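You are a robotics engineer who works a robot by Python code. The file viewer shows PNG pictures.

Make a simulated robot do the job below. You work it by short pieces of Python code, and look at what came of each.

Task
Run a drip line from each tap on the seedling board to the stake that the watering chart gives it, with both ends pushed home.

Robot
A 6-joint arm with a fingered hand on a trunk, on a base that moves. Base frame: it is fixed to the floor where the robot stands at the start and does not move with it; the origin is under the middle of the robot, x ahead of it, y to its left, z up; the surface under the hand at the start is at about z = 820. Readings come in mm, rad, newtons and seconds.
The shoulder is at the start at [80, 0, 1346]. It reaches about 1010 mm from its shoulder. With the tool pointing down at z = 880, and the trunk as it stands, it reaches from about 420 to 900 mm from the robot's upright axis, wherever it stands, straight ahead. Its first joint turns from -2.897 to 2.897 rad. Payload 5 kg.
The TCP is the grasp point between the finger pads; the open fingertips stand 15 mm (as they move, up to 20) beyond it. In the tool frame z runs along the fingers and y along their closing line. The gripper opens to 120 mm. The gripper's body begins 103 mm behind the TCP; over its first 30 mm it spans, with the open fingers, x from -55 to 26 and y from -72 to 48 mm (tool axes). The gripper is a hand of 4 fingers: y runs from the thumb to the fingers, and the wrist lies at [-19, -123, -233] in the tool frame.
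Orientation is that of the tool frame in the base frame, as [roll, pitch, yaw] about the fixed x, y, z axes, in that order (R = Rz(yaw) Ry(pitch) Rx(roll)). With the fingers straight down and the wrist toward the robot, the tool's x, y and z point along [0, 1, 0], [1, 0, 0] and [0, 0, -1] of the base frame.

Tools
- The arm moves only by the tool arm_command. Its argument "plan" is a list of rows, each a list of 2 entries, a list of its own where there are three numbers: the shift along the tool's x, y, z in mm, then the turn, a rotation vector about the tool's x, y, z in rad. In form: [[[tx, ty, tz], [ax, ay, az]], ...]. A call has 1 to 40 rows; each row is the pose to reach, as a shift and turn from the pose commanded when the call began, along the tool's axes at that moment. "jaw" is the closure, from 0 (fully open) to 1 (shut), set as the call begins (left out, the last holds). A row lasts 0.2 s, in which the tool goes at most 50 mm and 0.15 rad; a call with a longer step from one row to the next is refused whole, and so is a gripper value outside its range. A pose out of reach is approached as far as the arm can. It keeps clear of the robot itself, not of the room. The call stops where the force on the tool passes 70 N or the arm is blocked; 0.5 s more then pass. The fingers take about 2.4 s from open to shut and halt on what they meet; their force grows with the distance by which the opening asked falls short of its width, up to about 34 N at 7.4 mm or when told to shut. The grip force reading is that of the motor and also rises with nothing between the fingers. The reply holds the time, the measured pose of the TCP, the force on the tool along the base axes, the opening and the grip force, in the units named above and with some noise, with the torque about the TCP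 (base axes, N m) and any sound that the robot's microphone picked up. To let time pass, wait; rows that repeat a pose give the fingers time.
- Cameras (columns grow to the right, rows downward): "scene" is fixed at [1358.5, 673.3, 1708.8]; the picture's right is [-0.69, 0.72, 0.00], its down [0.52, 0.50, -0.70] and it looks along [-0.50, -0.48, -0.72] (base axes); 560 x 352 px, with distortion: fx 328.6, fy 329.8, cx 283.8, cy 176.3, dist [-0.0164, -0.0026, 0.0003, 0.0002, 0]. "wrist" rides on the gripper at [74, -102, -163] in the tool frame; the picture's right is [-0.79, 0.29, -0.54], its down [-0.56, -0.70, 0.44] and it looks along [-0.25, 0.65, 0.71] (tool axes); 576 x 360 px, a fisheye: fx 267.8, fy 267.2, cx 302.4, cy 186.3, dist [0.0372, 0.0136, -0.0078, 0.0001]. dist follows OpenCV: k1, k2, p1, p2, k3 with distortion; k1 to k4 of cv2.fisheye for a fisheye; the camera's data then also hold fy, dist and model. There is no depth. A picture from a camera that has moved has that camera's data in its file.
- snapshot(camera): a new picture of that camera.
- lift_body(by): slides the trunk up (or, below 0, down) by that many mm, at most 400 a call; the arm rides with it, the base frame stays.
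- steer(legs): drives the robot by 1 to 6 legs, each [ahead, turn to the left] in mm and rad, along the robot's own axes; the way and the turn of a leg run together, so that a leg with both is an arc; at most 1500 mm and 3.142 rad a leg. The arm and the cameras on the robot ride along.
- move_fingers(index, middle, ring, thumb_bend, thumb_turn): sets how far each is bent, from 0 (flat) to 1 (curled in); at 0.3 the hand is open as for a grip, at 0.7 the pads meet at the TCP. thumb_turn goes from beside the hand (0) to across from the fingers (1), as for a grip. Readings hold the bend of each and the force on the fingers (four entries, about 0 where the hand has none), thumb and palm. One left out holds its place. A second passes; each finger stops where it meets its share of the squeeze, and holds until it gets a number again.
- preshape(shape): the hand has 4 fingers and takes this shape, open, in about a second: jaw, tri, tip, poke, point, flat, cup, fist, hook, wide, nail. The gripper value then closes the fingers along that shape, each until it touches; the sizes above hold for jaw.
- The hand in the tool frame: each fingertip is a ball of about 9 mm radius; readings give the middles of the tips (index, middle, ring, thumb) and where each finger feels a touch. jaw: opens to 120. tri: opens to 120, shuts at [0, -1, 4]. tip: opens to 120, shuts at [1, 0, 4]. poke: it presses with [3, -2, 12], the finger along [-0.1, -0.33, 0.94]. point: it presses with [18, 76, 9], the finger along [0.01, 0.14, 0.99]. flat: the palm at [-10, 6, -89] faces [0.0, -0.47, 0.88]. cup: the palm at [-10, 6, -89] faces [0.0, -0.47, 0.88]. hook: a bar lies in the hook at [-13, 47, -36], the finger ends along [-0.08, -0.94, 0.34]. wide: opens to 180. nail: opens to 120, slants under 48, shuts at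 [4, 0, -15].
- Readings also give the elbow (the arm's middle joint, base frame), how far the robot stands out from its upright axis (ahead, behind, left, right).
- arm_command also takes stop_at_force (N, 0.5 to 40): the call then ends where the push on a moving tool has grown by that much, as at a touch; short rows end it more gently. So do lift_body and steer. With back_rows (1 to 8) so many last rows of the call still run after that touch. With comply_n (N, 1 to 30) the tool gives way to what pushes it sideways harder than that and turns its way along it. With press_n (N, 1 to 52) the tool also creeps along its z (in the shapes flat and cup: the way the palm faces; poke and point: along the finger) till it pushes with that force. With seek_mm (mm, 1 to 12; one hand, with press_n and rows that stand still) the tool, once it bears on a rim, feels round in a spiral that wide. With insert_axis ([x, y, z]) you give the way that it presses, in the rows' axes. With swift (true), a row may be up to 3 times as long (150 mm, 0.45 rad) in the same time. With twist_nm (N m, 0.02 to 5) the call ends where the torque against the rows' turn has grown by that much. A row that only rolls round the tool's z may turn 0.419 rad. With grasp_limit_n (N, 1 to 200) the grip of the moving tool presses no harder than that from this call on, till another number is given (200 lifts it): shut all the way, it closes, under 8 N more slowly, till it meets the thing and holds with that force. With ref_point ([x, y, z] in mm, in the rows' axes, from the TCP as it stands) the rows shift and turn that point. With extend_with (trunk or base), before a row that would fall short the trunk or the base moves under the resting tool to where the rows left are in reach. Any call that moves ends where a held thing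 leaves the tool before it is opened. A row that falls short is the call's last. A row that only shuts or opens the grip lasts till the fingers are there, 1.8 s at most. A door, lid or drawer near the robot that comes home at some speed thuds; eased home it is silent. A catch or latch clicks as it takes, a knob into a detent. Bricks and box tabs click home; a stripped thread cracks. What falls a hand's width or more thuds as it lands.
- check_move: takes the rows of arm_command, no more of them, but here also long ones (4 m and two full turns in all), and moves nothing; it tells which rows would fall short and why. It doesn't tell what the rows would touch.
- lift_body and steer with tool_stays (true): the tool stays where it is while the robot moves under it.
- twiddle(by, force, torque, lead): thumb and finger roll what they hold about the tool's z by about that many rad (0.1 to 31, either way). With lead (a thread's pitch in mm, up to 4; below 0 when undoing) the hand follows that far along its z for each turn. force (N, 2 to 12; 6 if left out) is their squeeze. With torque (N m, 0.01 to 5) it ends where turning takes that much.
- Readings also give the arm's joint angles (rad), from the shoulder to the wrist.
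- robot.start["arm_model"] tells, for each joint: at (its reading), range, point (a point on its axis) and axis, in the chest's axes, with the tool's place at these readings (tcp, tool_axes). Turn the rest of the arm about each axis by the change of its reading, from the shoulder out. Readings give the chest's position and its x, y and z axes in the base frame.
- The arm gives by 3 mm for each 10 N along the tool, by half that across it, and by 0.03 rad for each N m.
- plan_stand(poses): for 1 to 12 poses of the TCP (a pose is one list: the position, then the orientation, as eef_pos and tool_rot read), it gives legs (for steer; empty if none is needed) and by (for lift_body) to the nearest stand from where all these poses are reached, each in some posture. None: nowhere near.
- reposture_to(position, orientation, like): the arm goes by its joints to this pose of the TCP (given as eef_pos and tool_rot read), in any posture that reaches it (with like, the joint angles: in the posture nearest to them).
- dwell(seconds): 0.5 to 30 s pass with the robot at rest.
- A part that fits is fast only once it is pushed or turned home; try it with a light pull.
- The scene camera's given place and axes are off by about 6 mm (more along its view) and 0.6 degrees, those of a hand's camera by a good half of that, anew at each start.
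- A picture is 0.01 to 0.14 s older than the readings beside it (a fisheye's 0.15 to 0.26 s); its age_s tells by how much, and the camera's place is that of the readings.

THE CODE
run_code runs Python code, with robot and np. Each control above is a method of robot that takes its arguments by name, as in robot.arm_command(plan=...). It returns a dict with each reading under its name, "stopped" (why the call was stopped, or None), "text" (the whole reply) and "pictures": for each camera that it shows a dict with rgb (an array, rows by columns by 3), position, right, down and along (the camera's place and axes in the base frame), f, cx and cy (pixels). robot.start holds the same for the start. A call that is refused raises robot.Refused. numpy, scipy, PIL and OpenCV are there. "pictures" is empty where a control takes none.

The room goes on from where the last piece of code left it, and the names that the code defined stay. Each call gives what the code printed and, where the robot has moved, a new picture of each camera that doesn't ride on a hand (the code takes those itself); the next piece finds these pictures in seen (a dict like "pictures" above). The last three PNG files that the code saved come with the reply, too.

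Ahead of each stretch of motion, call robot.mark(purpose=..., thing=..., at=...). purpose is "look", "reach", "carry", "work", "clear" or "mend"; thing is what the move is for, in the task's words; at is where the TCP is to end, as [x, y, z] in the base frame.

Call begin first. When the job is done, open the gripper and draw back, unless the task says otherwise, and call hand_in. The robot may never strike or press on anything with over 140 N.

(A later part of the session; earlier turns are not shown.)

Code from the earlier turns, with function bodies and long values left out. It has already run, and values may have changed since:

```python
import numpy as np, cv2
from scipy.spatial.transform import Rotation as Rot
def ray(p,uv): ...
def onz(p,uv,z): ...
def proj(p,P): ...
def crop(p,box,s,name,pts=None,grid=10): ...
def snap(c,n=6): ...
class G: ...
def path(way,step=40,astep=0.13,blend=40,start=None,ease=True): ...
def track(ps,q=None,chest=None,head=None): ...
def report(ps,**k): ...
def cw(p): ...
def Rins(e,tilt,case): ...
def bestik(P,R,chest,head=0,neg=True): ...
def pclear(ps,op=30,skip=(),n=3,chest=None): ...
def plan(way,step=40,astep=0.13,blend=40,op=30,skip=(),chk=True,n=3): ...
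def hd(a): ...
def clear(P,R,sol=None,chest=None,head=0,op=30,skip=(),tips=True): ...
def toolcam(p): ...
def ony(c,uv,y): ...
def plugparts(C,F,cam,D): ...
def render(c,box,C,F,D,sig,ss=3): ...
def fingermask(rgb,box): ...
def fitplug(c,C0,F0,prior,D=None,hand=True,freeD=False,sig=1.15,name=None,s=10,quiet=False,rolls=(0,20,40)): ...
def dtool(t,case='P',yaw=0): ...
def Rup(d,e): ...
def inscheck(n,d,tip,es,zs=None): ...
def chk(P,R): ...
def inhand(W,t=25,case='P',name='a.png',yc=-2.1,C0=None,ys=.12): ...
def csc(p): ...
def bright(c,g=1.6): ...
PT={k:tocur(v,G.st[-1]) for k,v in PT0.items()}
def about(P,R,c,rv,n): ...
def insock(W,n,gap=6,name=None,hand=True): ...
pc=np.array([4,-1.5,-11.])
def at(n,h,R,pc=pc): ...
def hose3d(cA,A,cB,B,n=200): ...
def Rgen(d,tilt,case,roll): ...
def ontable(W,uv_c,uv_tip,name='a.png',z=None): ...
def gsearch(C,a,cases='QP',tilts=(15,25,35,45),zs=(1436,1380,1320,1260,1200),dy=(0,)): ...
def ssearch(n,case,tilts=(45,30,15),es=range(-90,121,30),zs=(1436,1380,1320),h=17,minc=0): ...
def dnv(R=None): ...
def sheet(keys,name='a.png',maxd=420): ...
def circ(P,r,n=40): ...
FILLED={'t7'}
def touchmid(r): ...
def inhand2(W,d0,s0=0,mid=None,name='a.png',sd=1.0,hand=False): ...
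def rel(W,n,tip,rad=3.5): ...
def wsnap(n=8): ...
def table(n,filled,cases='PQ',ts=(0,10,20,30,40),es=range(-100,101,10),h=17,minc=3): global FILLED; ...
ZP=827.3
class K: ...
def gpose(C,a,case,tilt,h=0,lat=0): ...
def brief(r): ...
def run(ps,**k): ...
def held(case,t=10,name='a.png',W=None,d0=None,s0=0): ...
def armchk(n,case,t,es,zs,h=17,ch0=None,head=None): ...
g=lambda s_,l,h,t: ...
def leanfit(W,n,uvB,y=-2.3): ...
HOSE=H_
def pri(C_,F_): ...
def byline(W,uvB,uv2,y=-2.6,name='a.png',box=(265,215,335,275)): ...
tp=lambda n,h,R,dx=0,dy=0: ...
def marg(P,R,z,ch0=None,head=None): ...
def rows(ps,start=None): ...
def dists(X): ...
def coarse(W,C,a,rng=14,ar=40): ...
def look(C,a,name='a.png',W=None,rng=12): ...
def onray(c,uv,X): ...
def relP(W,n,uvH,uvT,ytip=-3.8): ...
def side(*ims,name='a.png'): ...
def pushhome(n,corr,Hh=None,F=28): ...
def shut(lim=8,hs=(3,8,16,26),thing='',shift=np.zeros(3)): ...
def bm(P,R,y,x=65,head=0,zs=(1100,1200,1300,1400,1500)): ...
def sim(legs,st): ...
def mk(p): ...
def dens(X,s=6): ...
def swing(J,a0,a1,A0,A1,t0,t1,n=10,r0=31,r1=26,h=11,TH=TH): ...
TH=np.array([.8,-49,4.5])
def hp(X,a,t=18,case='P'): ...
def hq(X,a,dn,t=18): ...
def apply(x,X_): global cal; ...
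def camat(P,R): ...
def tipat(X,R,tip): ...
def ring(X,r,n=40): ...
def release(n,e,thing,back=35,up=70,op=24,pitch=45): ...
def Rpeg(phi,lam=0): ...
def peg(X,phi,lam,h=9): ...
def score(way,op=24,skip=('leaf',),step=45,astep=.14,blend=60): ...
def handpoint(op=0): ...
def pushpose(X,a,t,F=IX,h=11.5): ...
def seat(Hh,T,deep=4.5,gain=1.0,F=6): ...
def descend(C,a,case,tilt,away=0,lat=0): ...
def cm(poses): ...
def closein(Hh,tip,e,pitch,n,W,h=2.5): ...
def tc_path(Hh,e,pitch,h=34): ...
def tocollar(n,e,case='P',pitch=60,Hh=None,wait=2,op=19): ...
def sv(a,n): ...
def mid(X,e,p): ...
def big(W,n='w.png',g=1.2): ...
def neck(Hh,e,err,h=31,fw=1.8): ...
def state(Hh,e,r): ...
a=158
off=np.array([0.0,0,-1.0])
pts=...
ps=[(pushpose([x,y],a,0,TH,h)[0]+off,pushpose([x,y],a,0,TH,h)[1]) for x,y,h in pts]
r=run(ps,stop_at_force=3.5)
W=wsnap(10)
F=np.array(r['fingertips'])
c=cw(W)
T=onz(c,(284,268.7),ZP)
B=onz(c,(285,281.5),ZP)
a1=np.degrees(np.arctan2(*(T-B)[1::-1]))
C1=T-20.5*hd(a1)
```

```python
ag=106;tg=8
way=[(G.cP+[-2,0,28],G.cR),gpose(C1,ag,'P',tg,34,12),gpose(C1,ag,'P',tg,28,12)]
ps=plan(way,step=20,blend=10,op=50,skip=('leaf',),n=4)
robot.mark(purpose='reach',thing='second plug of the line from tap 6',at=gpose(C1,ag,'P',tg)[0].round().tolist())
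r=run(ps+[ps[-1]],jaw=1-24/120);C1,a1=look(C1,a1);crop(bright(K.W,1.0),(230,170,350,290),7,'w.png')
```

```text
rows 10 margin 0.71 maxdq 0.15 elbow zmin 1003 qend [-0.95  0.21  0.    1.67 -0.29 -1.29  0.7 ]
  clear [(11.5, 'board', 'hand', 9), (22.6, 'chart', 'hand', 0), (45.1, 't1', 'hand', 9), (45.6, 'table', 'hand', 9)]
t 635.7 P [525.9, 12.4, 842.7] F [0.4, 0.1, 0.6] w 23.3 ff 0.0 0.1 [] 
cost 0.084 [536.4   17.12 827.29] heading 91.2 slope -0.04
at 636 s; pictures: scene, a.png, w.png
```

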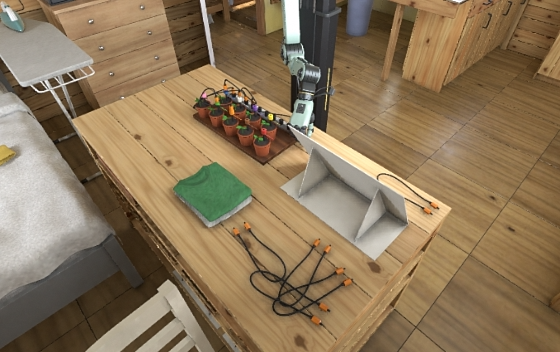

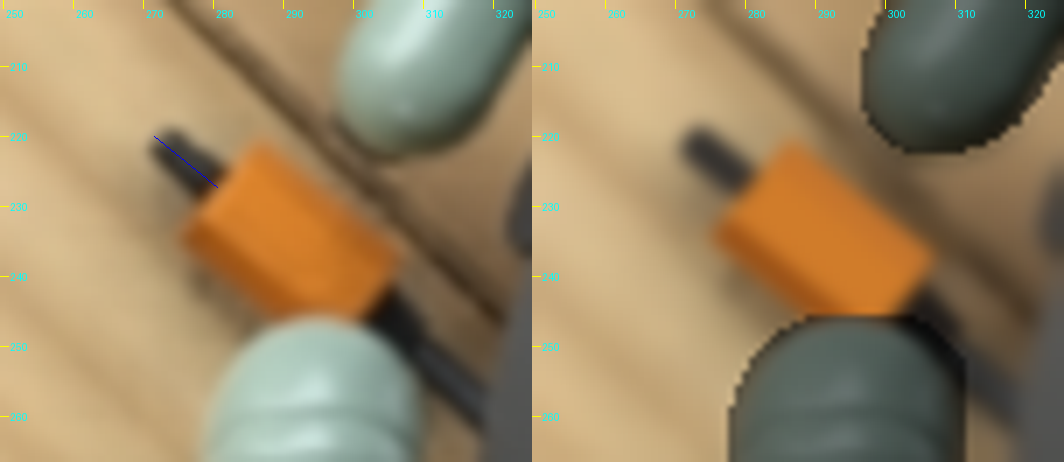

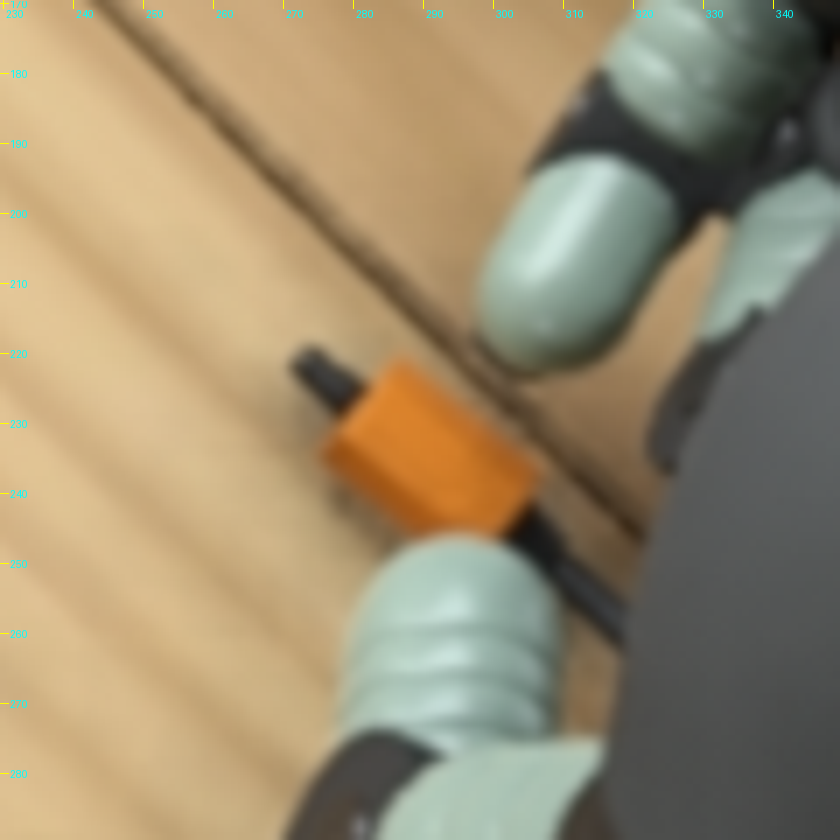

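```python
ag=99;tg=7
P,R=gpose(C1,ag,'P',tg);print(clear(P,R,None,op=24,skip=('leaf',))[:3])
descend(C1,ag,'P',tg,lat=0)
```

```text
[(4.9, 'board', 'hand'), (17.7, 'table', 'hand'), (44.9, 'labels', 'hand')]
t 638.4 P [537.8, 13.9, 814.1] F [-0.2, -0.2, -0.1] w 24.9 ff 0.6 0.0 ['touch: [[2.7, 22.2, -6.0], -, -, -]'] stopped in row 8: the force on the tool changed by as much as was aske
touch [array([559.5,  19.3, 820.1]), None, None, None] dz -1.3
at 638 s; pictures: scene, w.png
```

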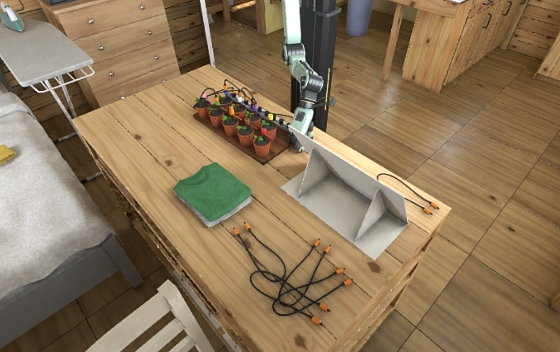

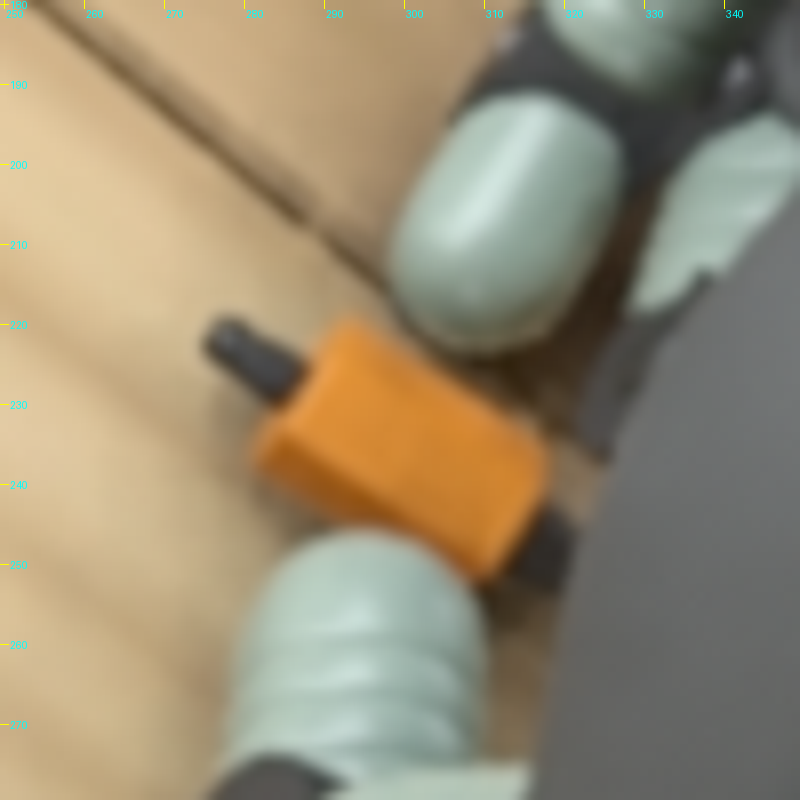

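```python
r=shut(8,(3,8,16,30),'second plug of the line from tap 6')
W=wsnap(10);K.W=W;crop(bright(W,1.1),(260,200,340,275),11,'w.png');print(r.get('touch'));held('P',8,W=W);print(HOSE.keys(),[np.array(v).round().tolist()[::max(1,len(v)//10)] for k,v in HOSE.items()])
```

```text
t 639.1 P [538.5, 13.7, 813.5] F [1.2, 0.0, 3.8] w 24.2 ff 3.6 0.0 ['mean force: [0.29, -0.6, 2.08]', 'touch: [[3.8, 19.5, -6.7], -, -, -]'] 
t 640.6 P [538.9, 15.6, 812.8] F [-0.3, -0.5, 4.7] w 11.8 ff 6.0 5.9 ['mean force: [0.36, -0.17, 2.49]', 'touch: [[4.8, 7.0, -13.2], -, -, [2.1, -10.1, -13.4]]'] 
t 641.9 P [537.7, 16.4, 842.9] F [0.5, 0.1, 0.5] w 9.4 ff 5.2 5.3 ['touch: [[4.6, 6.5, -12.8], -, -, [3.0, -8.6, -13.7]]'] 
[[4.6, 6.5, -12.8], None, None, [3.0, -8.6, -13.7]]
cost 0.110 C [ 2.88 -1.07 -9.2 ] d [ 1.   -0.02  0.07] tilt 4.0 yaw -1.3 tip [23.32 -1.52 -7.77] pinch along 2.0 off [ 0.04 -1.09 -0.95]
dict_keys(['D', 'C', 'E']) [[[525.0, -358.0, 912.0], [552.0, -363.0, 941.0], [586.0, -387.0, 940.0], [617.0, -415.0, 935.0], [644.0, -444.0, 923.0], [677.0, -465.0, 915.0], [702.0, -444.0, 922.0], [710.0, -405.0, 933.0], [704.0, -365.0, 940.0], [691.0, -326.0, 950.0], [683.0, -288.0, 965.0]], [[595.0, -410.0, 978.0], [592.0, -378.0, 994.0], [590.0, -344.0, 970.0], [590.0, -312.0, 942.0], [594.0, -280.0, 916.0], [606.0, -249.0, 926.0], [598.0, -262.0, 960.0], [577.0, -295.0, 974.0], [555.0, -329.0, 963.0], [539.0, -362.0, 943.0], [527.0, -393.0, 917.0]], [[682.0, -361.0, 975.0], [697.0, -381.0, 1003.0], [713.0, -414.0, 988.0], [719.0, -443.0, 959.0], [722.0, -470.0, 926.0], [722.0, -494.0, 892.0], [703.0, -520.0, 868.0], [661.0, -520.0, 875.0], [624.0, -505.0, 887.0], [588.0, -488.0, 899.0], [554.0, -466.0, 909.0]]]
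at 642 s; pictures: scene, w.png, a.png
```

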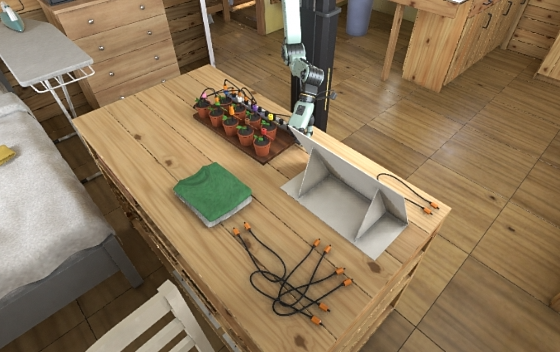

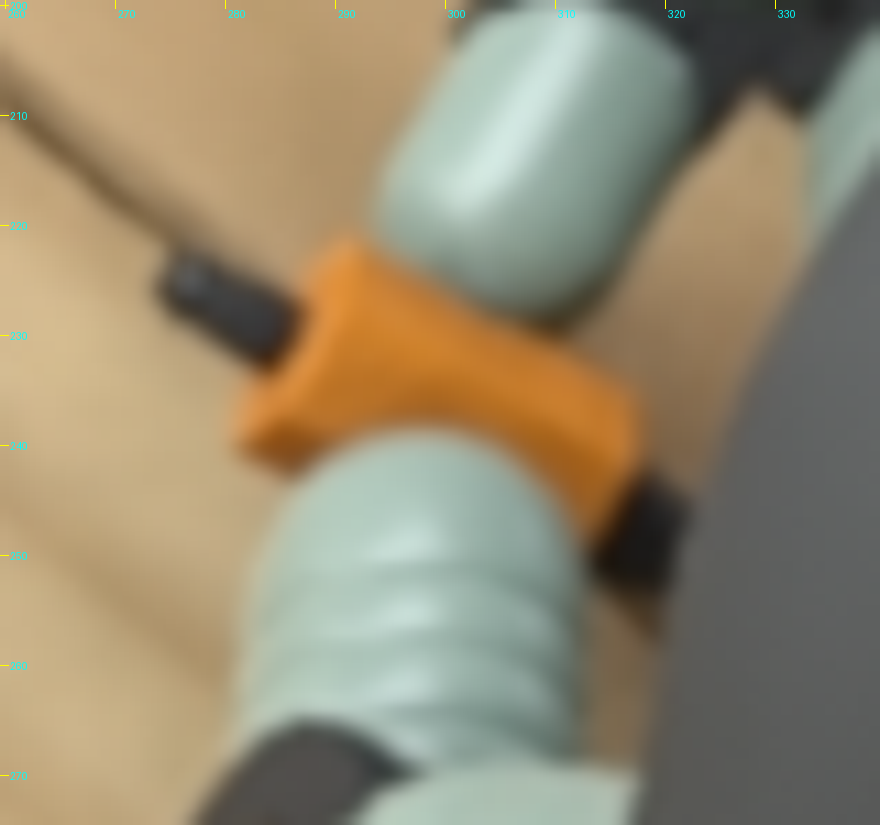

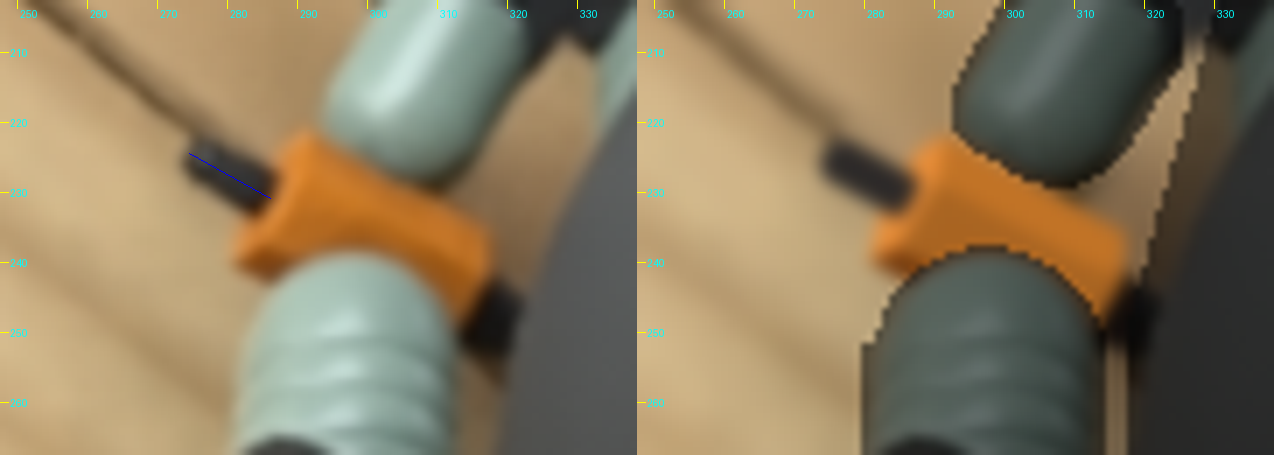

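```python
tip=K.tip.copy();Hh=PT['pink'];e,pitch=20,11
hov=[tipat(Hh+[-10,-14,45],Rins(e,pitch+4,'P'),tip),tipat(Hh+[0,0,17],Rins(e,pitch,'P'),tip)]
for nm,way in dict(
 a=[hq([520,-5,930],100,20),hq([480,-170,1040],120,55),hq([500,-400,1060],150,70),hq([560,-600,1040],175,70),hq([640,-540,1035],192,78)],
 b=[hq([520,-5,930],100,20),hq([490,-170,1030],125,50),hq([510,-400,1040],140,60),hq([570,-610,1030],160,65),hq([645,-545,1030],188,78)],
 c=[hq([520,-5,930],100,20),hq([490,-170,1030],115,40),hq([510,-400,1040],125,50),hq([570,-610,1030],150,60),hq([650,-545,1030],185,78)]).items():
    m,cl,ps=score(way+hov,10,('leaf','pink'),step=42);print(nm,m,cl,len(ps),cm(ps[:40]))
    o=track(ps);print('   q2min',min(s[0][1] for s in o).round(2),'q5',min(s[0][5] for s in o).round(2))
```

```text
a -0.16 (18.1, 'h_C', 'hand', 23) 24 row 11, 12, 13, 14, 15, 16, 17, 18, 19, 20, 21, 22, 23, 24 (row 11: joint 3 at its end (1 is
   q2min -0.36 q5 -1.87
b -0.11 (18.1, 'h_C', 'hand', 25) 26 row 11, 12, 13, 14, 15, 16, 17, 18, 19, 20, 21, 22, 23 (row 11: joint 3 at its end (1 is at 
   q2min -0.25 q5 -1.81
c -0.09 (18.1, 'h_C', 'hand', 26) 27 row 11, 12, 13, 14, 15, 16, 17, 18, 19, 20, 21, 22, 23, 24 (row 11: joint 3 at its end (1 is
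   q2min -0.15 q5 -1.91
at 642 s; pictures: scene
```

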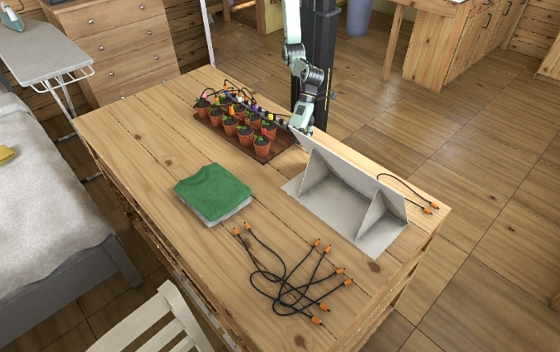

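```python
def sim_up(way,dz,step=42,op=10,skip=('leaf','pink')):
    sv_=(G.cP.copy(),G.P.copy(),G.chest.copy())
    G.cP=G.cP+[0,0,dz];G.P=G.P+[0,0,dz];G.chest=G.chest+[0,0,dz]
    try:
        m,cl,ps=score(way,op,skip,step=step);o=track(ps) if ps else None
        return m,cl,ps,(None if o is None else np.array([s[0] for s in o]))
    finally: G.cP,G.P,G.chest=sv_
for dz in(70,110,150):
  for nm,way in dict(
   a=[hq([495,-170,1020],120,50),hq([505,-400,1030],150,68),hq([555,-610,1015],175,70),hq([640,-545,1025],192,78)],
   b=[hq([500,-170,1020],125,50),hq([515,-400,1030],140,60),hq([565,-620,1015],160,65),hq([645,-545,1025],188,78)]).items():
    m,cl,ps,Q=sim_up(way+hov,dz);print(dz,nm,m,cl,len(ps),'q2min',Q[:,1].min().round(2),'q4max',Q[:,3].max().round(2),'q5',Q[:,5].min().round(2))
  print([marg(*tipat(Hh+[0,0,h],Rins(e_,p,'P'),pc),G.chest[2]+dz) for e_,p,h in((20,11,17),(20,5,17),(15,57,22),(20,57,22),(20,62,22))])
```

```text
70 a 0.05 (18.1, 'h_C', 'hand', 22) 23 q2min -0.49 q4max 2.49 q5 -1.74
70 b 0.05 (18.1, 'h_C', 'hand', 24) 25 q2min -0.39 q4max 2.49 q5 -1.63
[-0.01, -0.14, 0.23, 0.18, 0.13]
110 a -0.07 (18.1, 'h_C', 'hand', 22) 23 q2min -0.52 q4max 2.38 q5 -1.69
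110 b -0.07 (18.1, 'h_C', 'hand', 24) 25 q2min -0.43 q4max 2.39 q5 -1.58
[-0.13, -0.01, 0.3, 0.25, 0.21]
150 a -0.09 (18.1, 'h_C', 'hand', 22) 23 q2min -0.53 q4max 2.27 q5 -1.64
150 b -0.09 (18.1, 'h_C', 'hand', 24) 25 q2min -0.46 q4max 2.28 q5 -1.54
[-0.02, 0.13, 0.38, 0.33, 0.29]
at 642 s; pictures: none, as the robot has not moved
```

```python
rng=np.random.default_rng(1)
for X in([500,-170,990],[500,-320,990],[520,-320,1010],[500,-450,985],[530,-450,1010],[530,-600,980],[560,-620,1000]):
    o=[]
    for a_ in(110,130,150,170,190):
        for dn in(20,45,70,90):
            P,R=hq(X,a_,dn);s=bestik(P,R,G.chest,G.head)
            if s is None: continue
            cl=clear(P,R,s,G.chest,G.head,10,('leaf',))[0][0]
            if s[1]>.08 and s[0][1]>-.27 and cl>8: o.append('%d/%d:%.2f'%(a_,dn,s[1]))
    print(X,' '.join(o))
```

```text
[500, -170, 990] 110/20:0.22 110/45:0.15 110/70:0.17 110/90:0.20 130/20:0.24 130/45:0.27 130/70:0.41 130/90:0.48 150/20:0.21 150/45:0.20 150/70:0.27 150/90:0.41 170/20:0.11 170/45:0.20 170/70:0.17 190/45:0.26 190/70:0.17
[500, -320, 990] 110/45:0.10 110/70:0.28 110/90:0.34 130/20:0.10 190/45:0.08
[520, -320, 1010] 110/45:0.10 110/70:0.27 110/90:0.38 130/20:0.12 130/70:0.12 170/45:0.09 190/70:0.10
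[500, -450, 985] 190/70:0.17
[530, -450, 1010] 110/20:0.09 110/70:0.10 170/70:0.08 190/70:0.17 190/90:0.30
[530, -600, 980] 110/20:0.11 110/45:0.14 130/45:0.20 150/45:0.13 150/70:0.22 170/70:0.24 170/90:0.43 190/90:0.10
[560, -620, 1000] 110/20:0.09 110/45:0.20 110/70:0.16 130/45:0.26 130/70:0.17 150/45:0.10 150/70:0.26 170/70:0.23 170/90:0.45 190/90:0.12
at 642 s; pictures: none, as the robot has not moved
```

```python
import time
def mk(v):
    return [hq([520,-5,925],102,18),hq([v[0],-170,v[1]],v[2],v[3]),hq([v[4],-330,v[5]],v[6],v[7]),hq([v[8],-470,v[9]],v[10],v[11]),hq([v[12],-610,v[13]],v[14],v[15]),hq([650,-540,1020],190,80)]+hov
def ev(v):
    ps=path(mk(v),60,.2,60);o=track(ps)
    if any(s is None for s in o): return -9,
    m=min(s[1] for s in o);q2=min(s[0][1] for s in o)
    cl=min(clear(P,R,s,G.chest,G.head,10,('leaf','pink'))[0][0] for (P,R),s in list(zip(ps,o))[3:-2])
    return min(m,.12)+min(0,q2+.25)+min(0,cl-15)/100-(v[4]+v[8]+v[12]-1600)/6000-len(ps)*.002,m,q2,cl,len(ps)
v=np.array([520,1010,130,55,570,1040,150,70,580,1035,165,75,590,1015,172,78.]);sg=np.array([15,15,8,8]*4,float)
b=ev(v);print(b);t0=time.time();n=0
while time.time()-t0<50:
    u=v+sg*rng.normal(size=16)*(rng.random(16)<.35);u[3::4]=np.minimum(u[3::4],90);s=ev(u);n+=1
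    if s[0]>b[0]: v,b=u,s
print(n,b,v.round().reshape(4,4))
```

```text
(np.float64(-0.023210090238675696), np.float64(0.03612324309465764), np.float64(-0.22429464905508656), 36.7, 18)
507 (np.float64(0.07427475413861748), np.float64(0.12305242891924051), np.float64(-0.2238598586316276), 21.4, 22) [[ 560.  982.  114.   48.]
 [ 446. 1039.  107.   80.]
 [ 658. 1012.  135.   77.]
 [ 507. 1092.  173.   89.]]
at 642 s; pictures: none, as the robot has not moved
```

```python
def ev(v):
    ps=path(mk(v),60,.2,60);o=track(ps)
    if any(s is None for s in o): return -9,
    m=min(s[1] for s in o);q2=min(s[0][1] for s in o)
    cl=min(clear(P,R,s,G.chest,G.head,10,('leaf','pink'))[0][0] for (P,R),s in list(zip(ps,o))[3:-2])
    X=np.array([p[0] for p in ps]);L=np.linalg.norm(np.diff(X,axis=0),axis=1).sum();A=sum(Rot.from_matrix(a[1].T@b[1]).magnitude() for a,b in zip(ps,ps[1:]))
    return min(m,.1)+min(0,q2+.25)+min(0,cl-12)/100-(v[4]+v[8]+v[12]-1600)/6000-L/2500-A/40,m,q2,cl,L,A
v=np.array([510,1000,118,55,550,1030,125,75,590,1030,145,78,585,1015,170,80.])
b=ev(v);print(b);t0=time.time();n=0
while time.time()-t0<55:
    u=v+sg*rng.normal(size=16)*(rng.random(16)<.3);u[3::4]=np.minimum(u[3::4],90);s=ev(u);n+=1
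    if s[0]>b[0]: v,b=u,s
print(n,b,v.round().reshape(4,4))
m,cl,ps=score(mk(v),10,('leaf','pink'),step=38,astep=.12);print(m,cl,len(ps),cm(ps[:40]))
```

```text
(np.float64(-0.3819500149304764), np.float64(0.06889970718226346), np.float64(-0.28972233095410793), 29.4, np.float64(814.936217408374), 2.5727828344779633)
637 (np.float64(-0.2889016169730157), np.float64(0.10694525762981977), np.float64(-0.14571671295143185), 22.2, np.float64(796.1649201915425), 2.324065461354304) [[ 539.  962.  131.   31.]
 [ 528.  991.  157.   43.]
 [ 568.  998.  181.   73.]
 [ 578. 1006.  192.   82.]]
0.11 (18.1, 'h_C', 'hand', 27) 28 ok
at 642 s; pictures: scene
```

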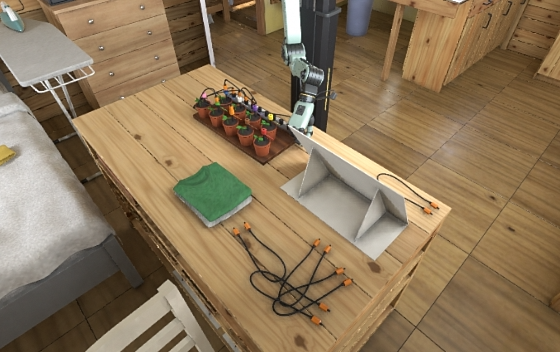

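```python
k=next(i for i,p in enumerate(ps) if p[0][1]<-440);print(k)
robot.mark(purpose='carry',thing='drip line plug to the pink stake',at=ps[-1][0].round().tolist())
PS=ps;r=run(ps[:k+1]);W=wsnap(6);big(W,g=1.2);S=snap('scene',10);crop(csc(bright(S,1.1)),(195,50,315,150),10,'s.png')
```

```text
16
t 645.9 P [572.9, -455.8, 993.6] F [0.3, 0.2, -0.6] w 8.9 ff 5.6 5.4 ['touch: [[1.8, 4.7, -9.7], -, -, [2.8, -7.5, -10.1]]']
at 646 s; pictures: scene, w.png, s.png
```

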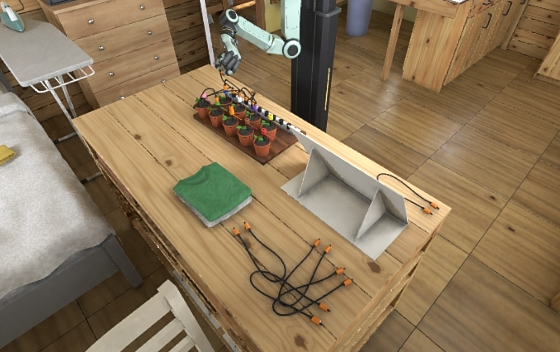

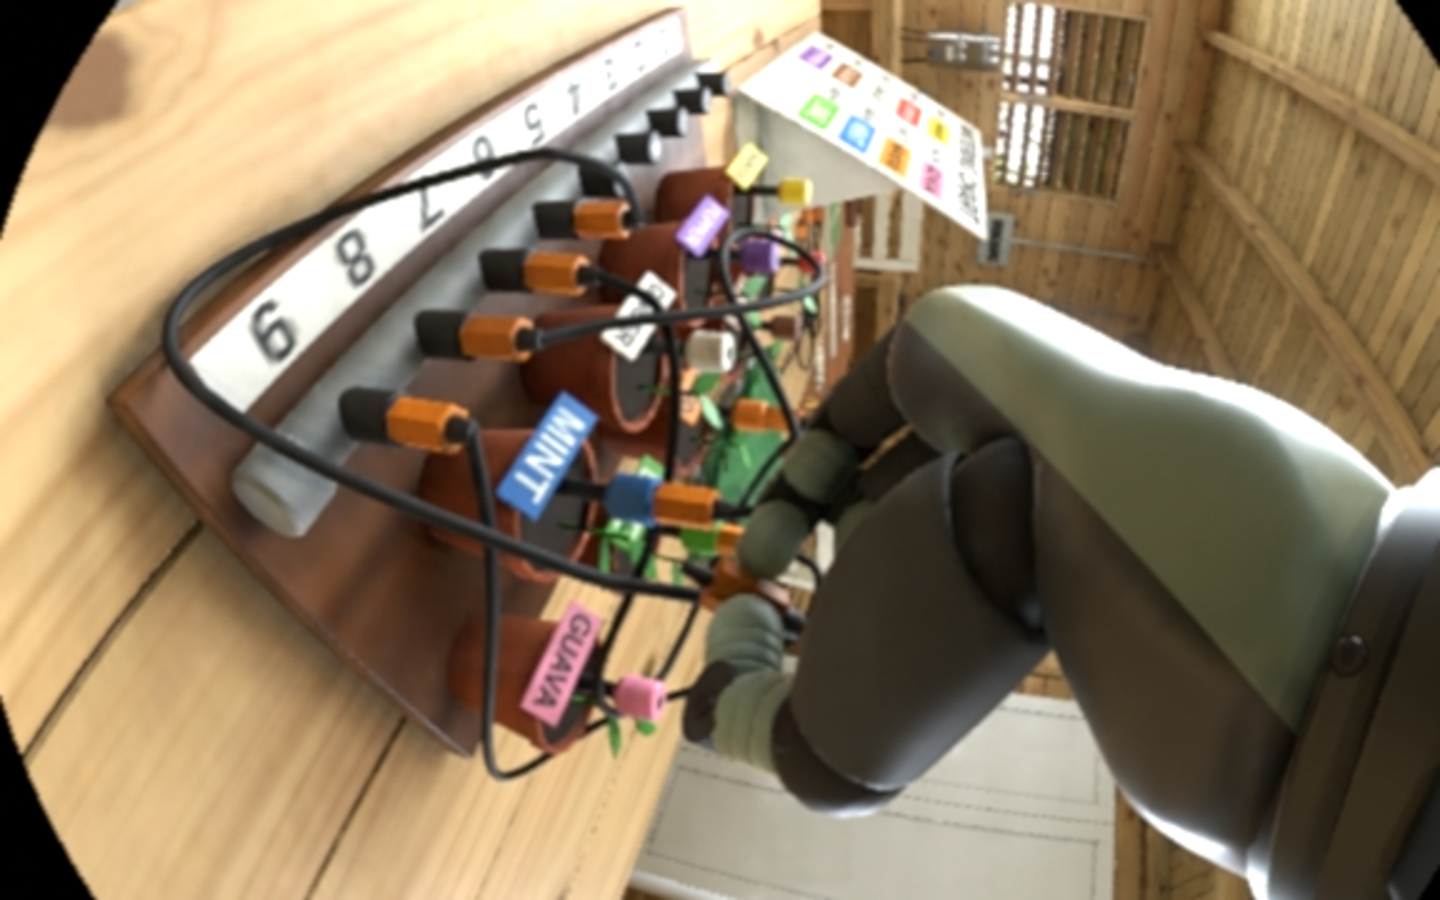

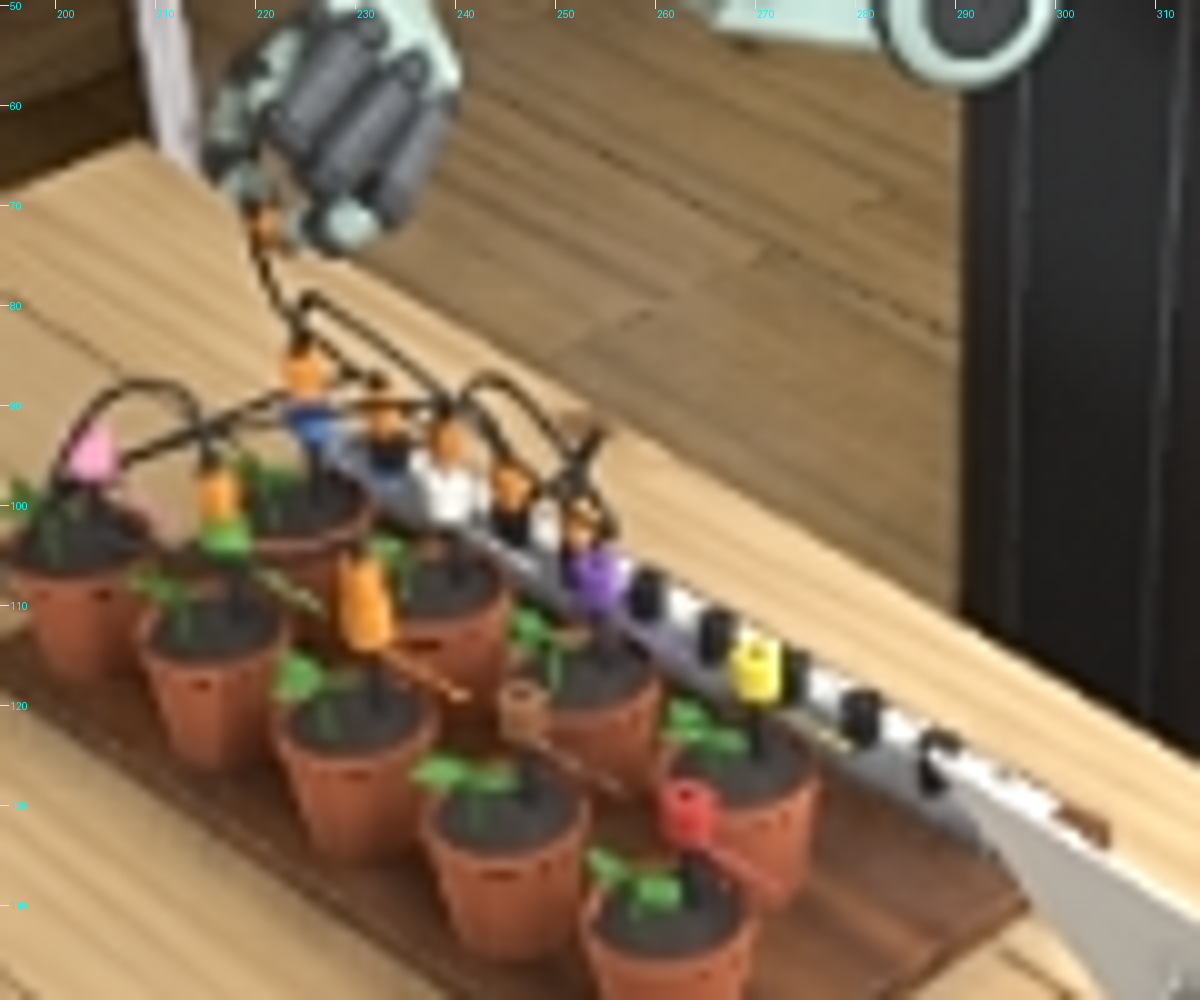

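```python
e,pitch=24,11
hov=[tipat(Hh+[-8,-10,42],Rins(e,pitch+4,'P'),tip),tipat(Hh+[0,0,17],Rins(e,pitch,'P'),tip)]
m,cl,ps=score([hq([625,-490,1015],194,82)]+hov,10,('leaf','pink'),step=28,astep=.1,blend=30);print(m,cl,len(ps),cm(ps))
r=run(ps+[ps[-1]]);W=wsnap(12);K.W=W;crop(bright(W,1.5),(225,185,340,280),9,'w.png');print('pred hole',proj(cw(W),Hh).round(1),r.get('touch'))
T_=np.array([r['touch'][0],r['touch'][3]]);C_,d_,tip=inhand2(W,dtool(5,'P'),0,T_.mean(0)+[0,0,1.5],'a.png',sd=1.2,hand=True);big(W,'s.png')
```

```text
0.23 (20.0, 'blue', 'hand', 8) 9 ok
t 648.4 P [689.1, -451.7, 983.4] F [0.1, -0.5, -0.4] w 8.9 ff 5.8 5.6 ['touch: [[2.4, 6.0, -10.6], -, -, [1.8, -7.9, -10.2]]'] 
pred hole [251.2 212.3] [[2.4, 6.0, -10.6], None, None, [1.8, -7.9, -10.2]]
cost 0.376 C [ 2.07  1.3  -5.71] d [ 0.98 -0.15 -0.11] tilt -6.5 yaw -8.4 tip [22.22 -1.68 -8.03] pinch along 0.7 off [-0.67 -2.15 -3.1 ]
at 648 s; pictures: scene, w.png, a.png, s.png
```

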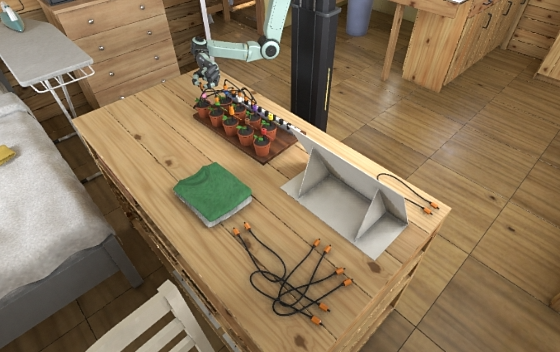

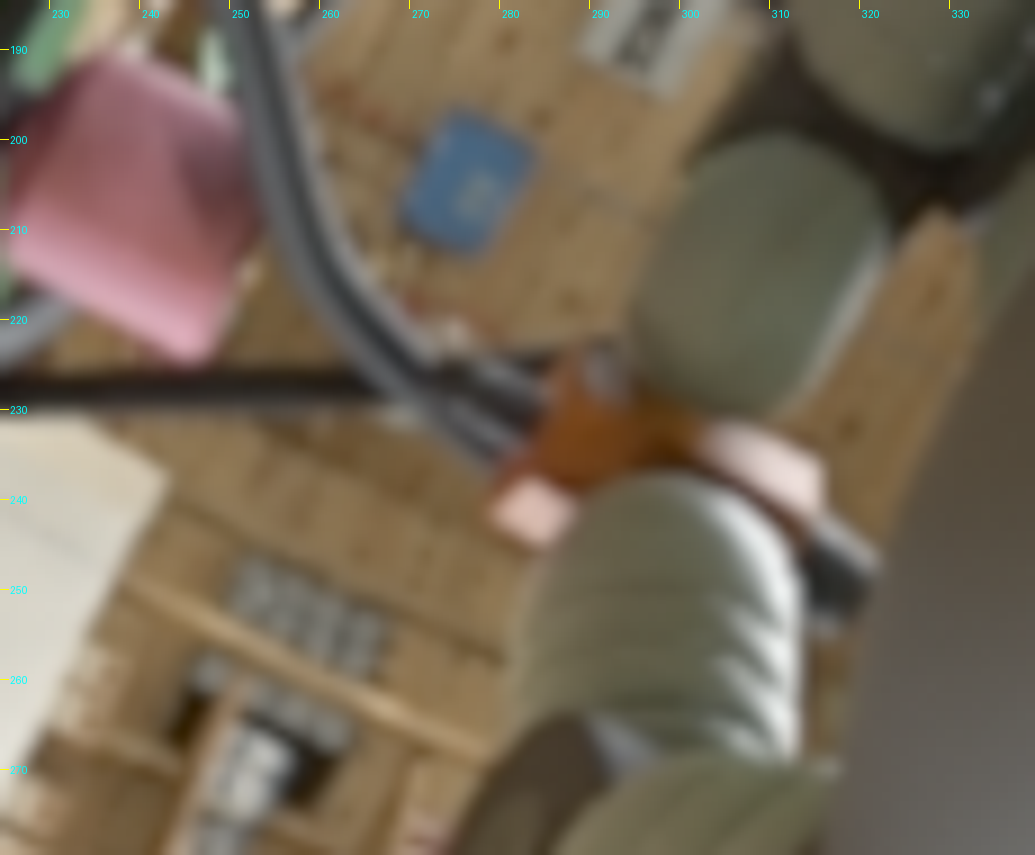

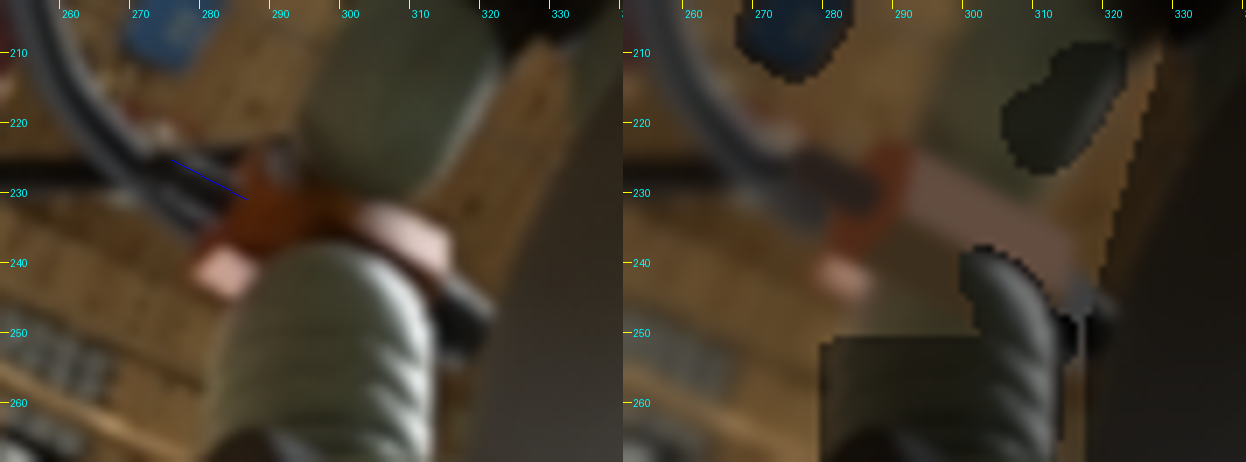

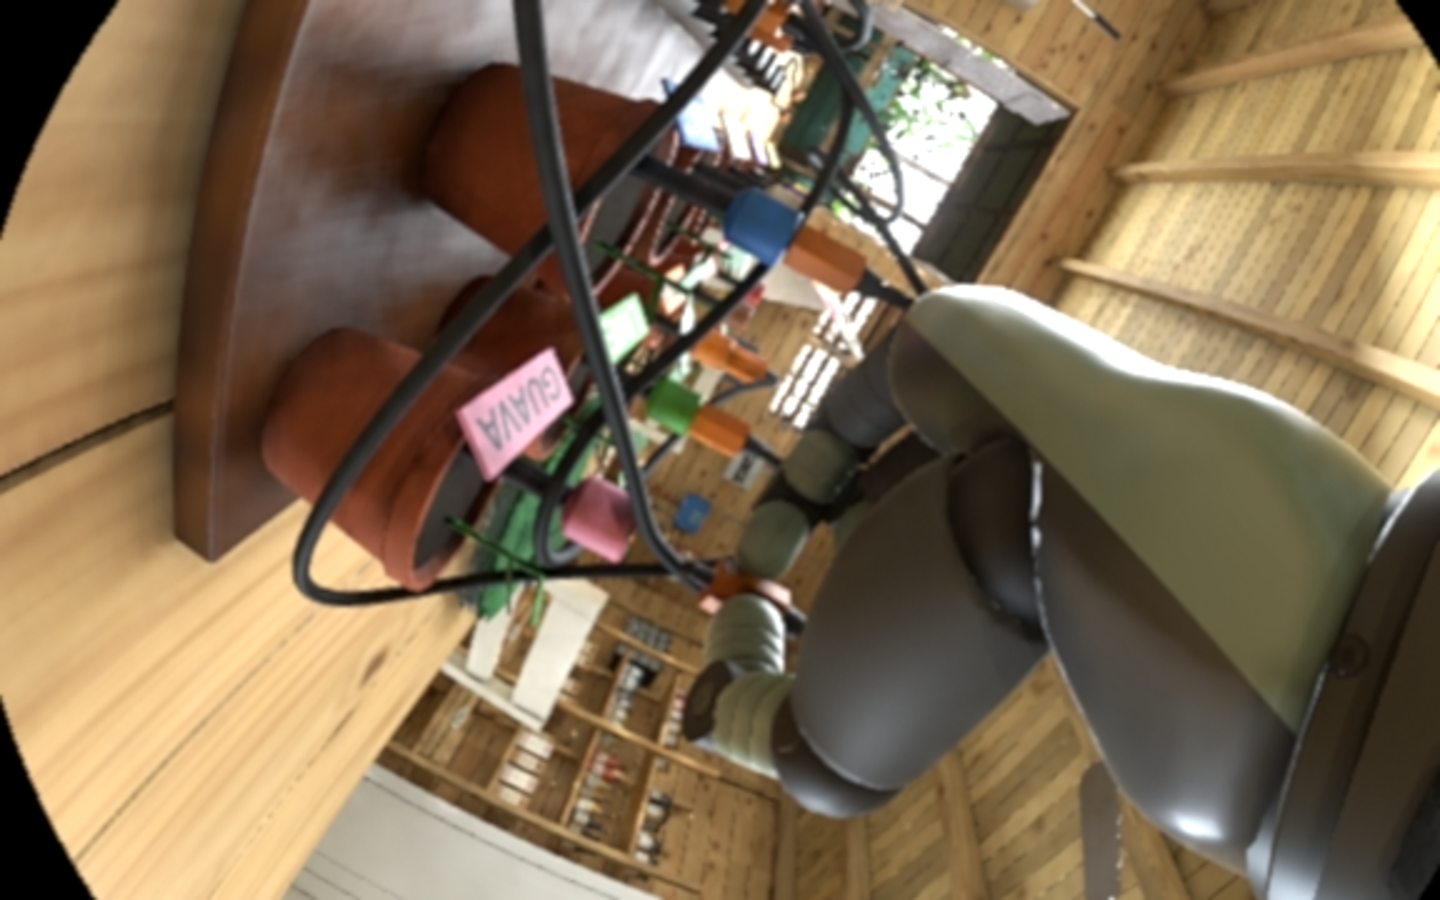

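```python
S=snap('scene',40);cS=csc(S);c=cw(W)
crop(csc(bright(S,1.2)),(188,70,232,110),24,'s.png',np.array([PT['pink'],W['P']+W['R']@tip,W['P']+W['R']@C_]))
for uv in[(278,234),(268,225),(260,213),(255,200),(251,186),(246,165),(235,125)]:
    o=np.array(c['position']);d=ray(c,uv)
    print(uv,[(round(x),(o+d*(x-o[0])/d[0]).round()[1:].tolist(),proj(cS,o+d*(x-o[0])/d[0]).round(1).tolist()) for x in(650,665,680,695)])
```

```text
Traceback (most recent call last):
  File "code387", line 2, in <module>
    crop(csc(bright(S,1.2)),(188,70,232,110),24,'s.png',np.array([PT['pink'],W['P']+W['R']@tip,W['P']+W['R']@C_]))
    ~~~~^^^^^^^^^^^^^^^^^^^^^^^^^^^^^^^^^^^^^^^^^^^^^^^^^^^^^^^^^^^^^^^^^^^^^^^^^^^^^^^^^^^^^^^^^^^^^^^^^^^^^^^^^^
ValueError: cannot reshape array of size 9 into shape (2)
at 648 s; pictures: none, as the robot has not moved
```

```python
crop(csc(bright(S,1.2)),(188,70,232,110),24,'s.png')
print(proj(cS,np.array([PT['pink'],W['P']+W['R']@tip,W['P']+W['R']@C_])).round(1))
for uv in[(278,234),(268,225),(260,213),(255,200),(251,186),(246,165),(235,125)]:
    o=np.array(c['position']);d=ray(c,uv)
    print(uv,[(round(x),(o+d*(x-o[0])/d[0]).round()[1:].tolist(),proj(cS,o+d*(x-o[0])/d[0]).round(1).tolist()) for x in(650,665,680,695)])
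```

```text
[[203.3  92.8]
 [202.4  88.7]
 [201.5  85.6]]
(278, 234) [(650, [-506.0, 961.0], [201.3, 82.7]), (665, [-485.0, 964.0], [201.3, 85.1]), (680, [-465.0, 967.0], [201.2, 87.5]), (695, [-444.0, 969.0], [201.1, 90.0])]
(268, 225) [(650, [-503.0, 955.0], [202.0, 84.2]), (665, [-482.0, 957.0], [202.0, 86.9]), (680, [-461.0, 958.0], [202.1, 89.6]), (695, [-439.0, 960.0], [202.1, 92.4])]
(260, 213) [(650, [-496.0, 949.0], [203.1, 86.0]), (665, [-474.0, 949.0], [203.4, 89.0]), (680, [-452.0, 950.0], [203.7, 92.1]), (695, [-429.0, 950.0], [203.9, 95.3])]
(255, 200) [(650, [-487.0, 943.0], [204.5, 87.8]), (665, [-463.0, 943.0], [205.1, 91.2]), (680, [-439.0, 942.0], [205.7, 94.7]), (695, [-415.0, 941.0], [206.3, 98.3])]
(251, 186) [(650, [-476.0, 937.0], [206.3, 89.9]), (665, [-449.0, 935.0], [207.3, 93.8]), (680, [-423.0, 933.0], [208.3, 97.8]), (695, [-396.0, 931.0], [209.3, 101.8])]
(246, 165) [(650, [-454.0, 927.0], [209.7, 93.8]), (665, [-423.0, 923.0], [211.3, 98.5]), (680, [-393.0, 919.0], [213.0, 103.3]), (695, [-362.0, 915.0], [214.8, 108.2])]
(235, 125) [(650, [-395.0, 895.0], [219.0, 104.9]), (665, [-352.0, 885.0], [222.6, 111.9]), (680, [-310.0, 875.0], [226.4, 119.2]), (695, [-268.0, 865.0], [230.2, 126.7])]
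at 648 s; pictures: s.png
```

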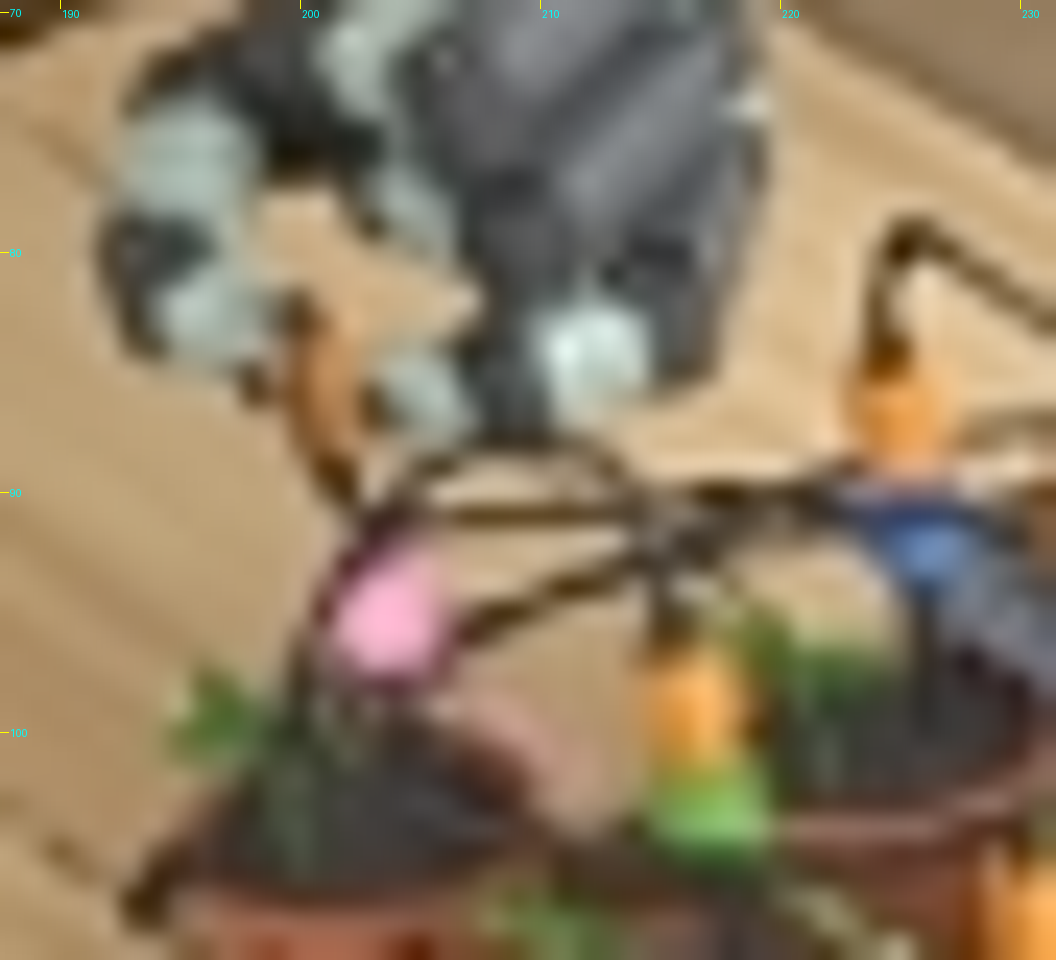

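```python
tip=np.array([23,-1.5,-7.8]);R=G.cR;sd=hd(e-90);off=G.cP-W['P'];print(off.round(1))
way=[tipat(Hh+off+sd*s+[0,0,h],R,tip) for s,h in((8,17),(17,15),(20,9),(19,4),(13,3.5),(6,3.5),(0,3.5),(0,3.5))]
print(report(way),cm(way));pclear(way,10,('leaf','pink'))
robot.mark(purpose='work',thing='plug into the pink stake',at=(way[-1][0]-[0,0,12]).round().tolist())
r=run(way);W=wsnap(14);K.W=W;crop(bright(W,1.7),(235,195,330,265),11,'w.png');print('pred hole',proj(cw(W),Hh).round(1),r.get('touch'))
S=snap('scene',30);crop(csc(bright(S,1.2)),(188,70,232,110),22,'s.png')
```

```text
[ 0.3  0.6 -1.4]
rows 8 margin 0.17 maxdq 0.03 elbow zmin 997 qend [ 0.49  0.15  0.    1.63  1.42 -1.61 -2.82]
True ok
  clear [(14.8, 'blue', 'hand', 6), (19.3, 'h_C', 'hand', 6), (24.2, 'h_D', 'hand', 6)]
t 650.1 P [690.9, -451.0, 967.8] F [-0.8, -0.1, -0.4] w 8.9 ff 5.7 5.7 ['touch: [[2.3, 5.3, -9.4], -, -, [3.4, -8.4, -9.9]]'] 
pred hole [271.8 219.1] [[2.3, 5.3, -9.4], None, None, [3.4, -8.4, -9.9]]
at 650 s; pictures: scene, w.png, s.png
```

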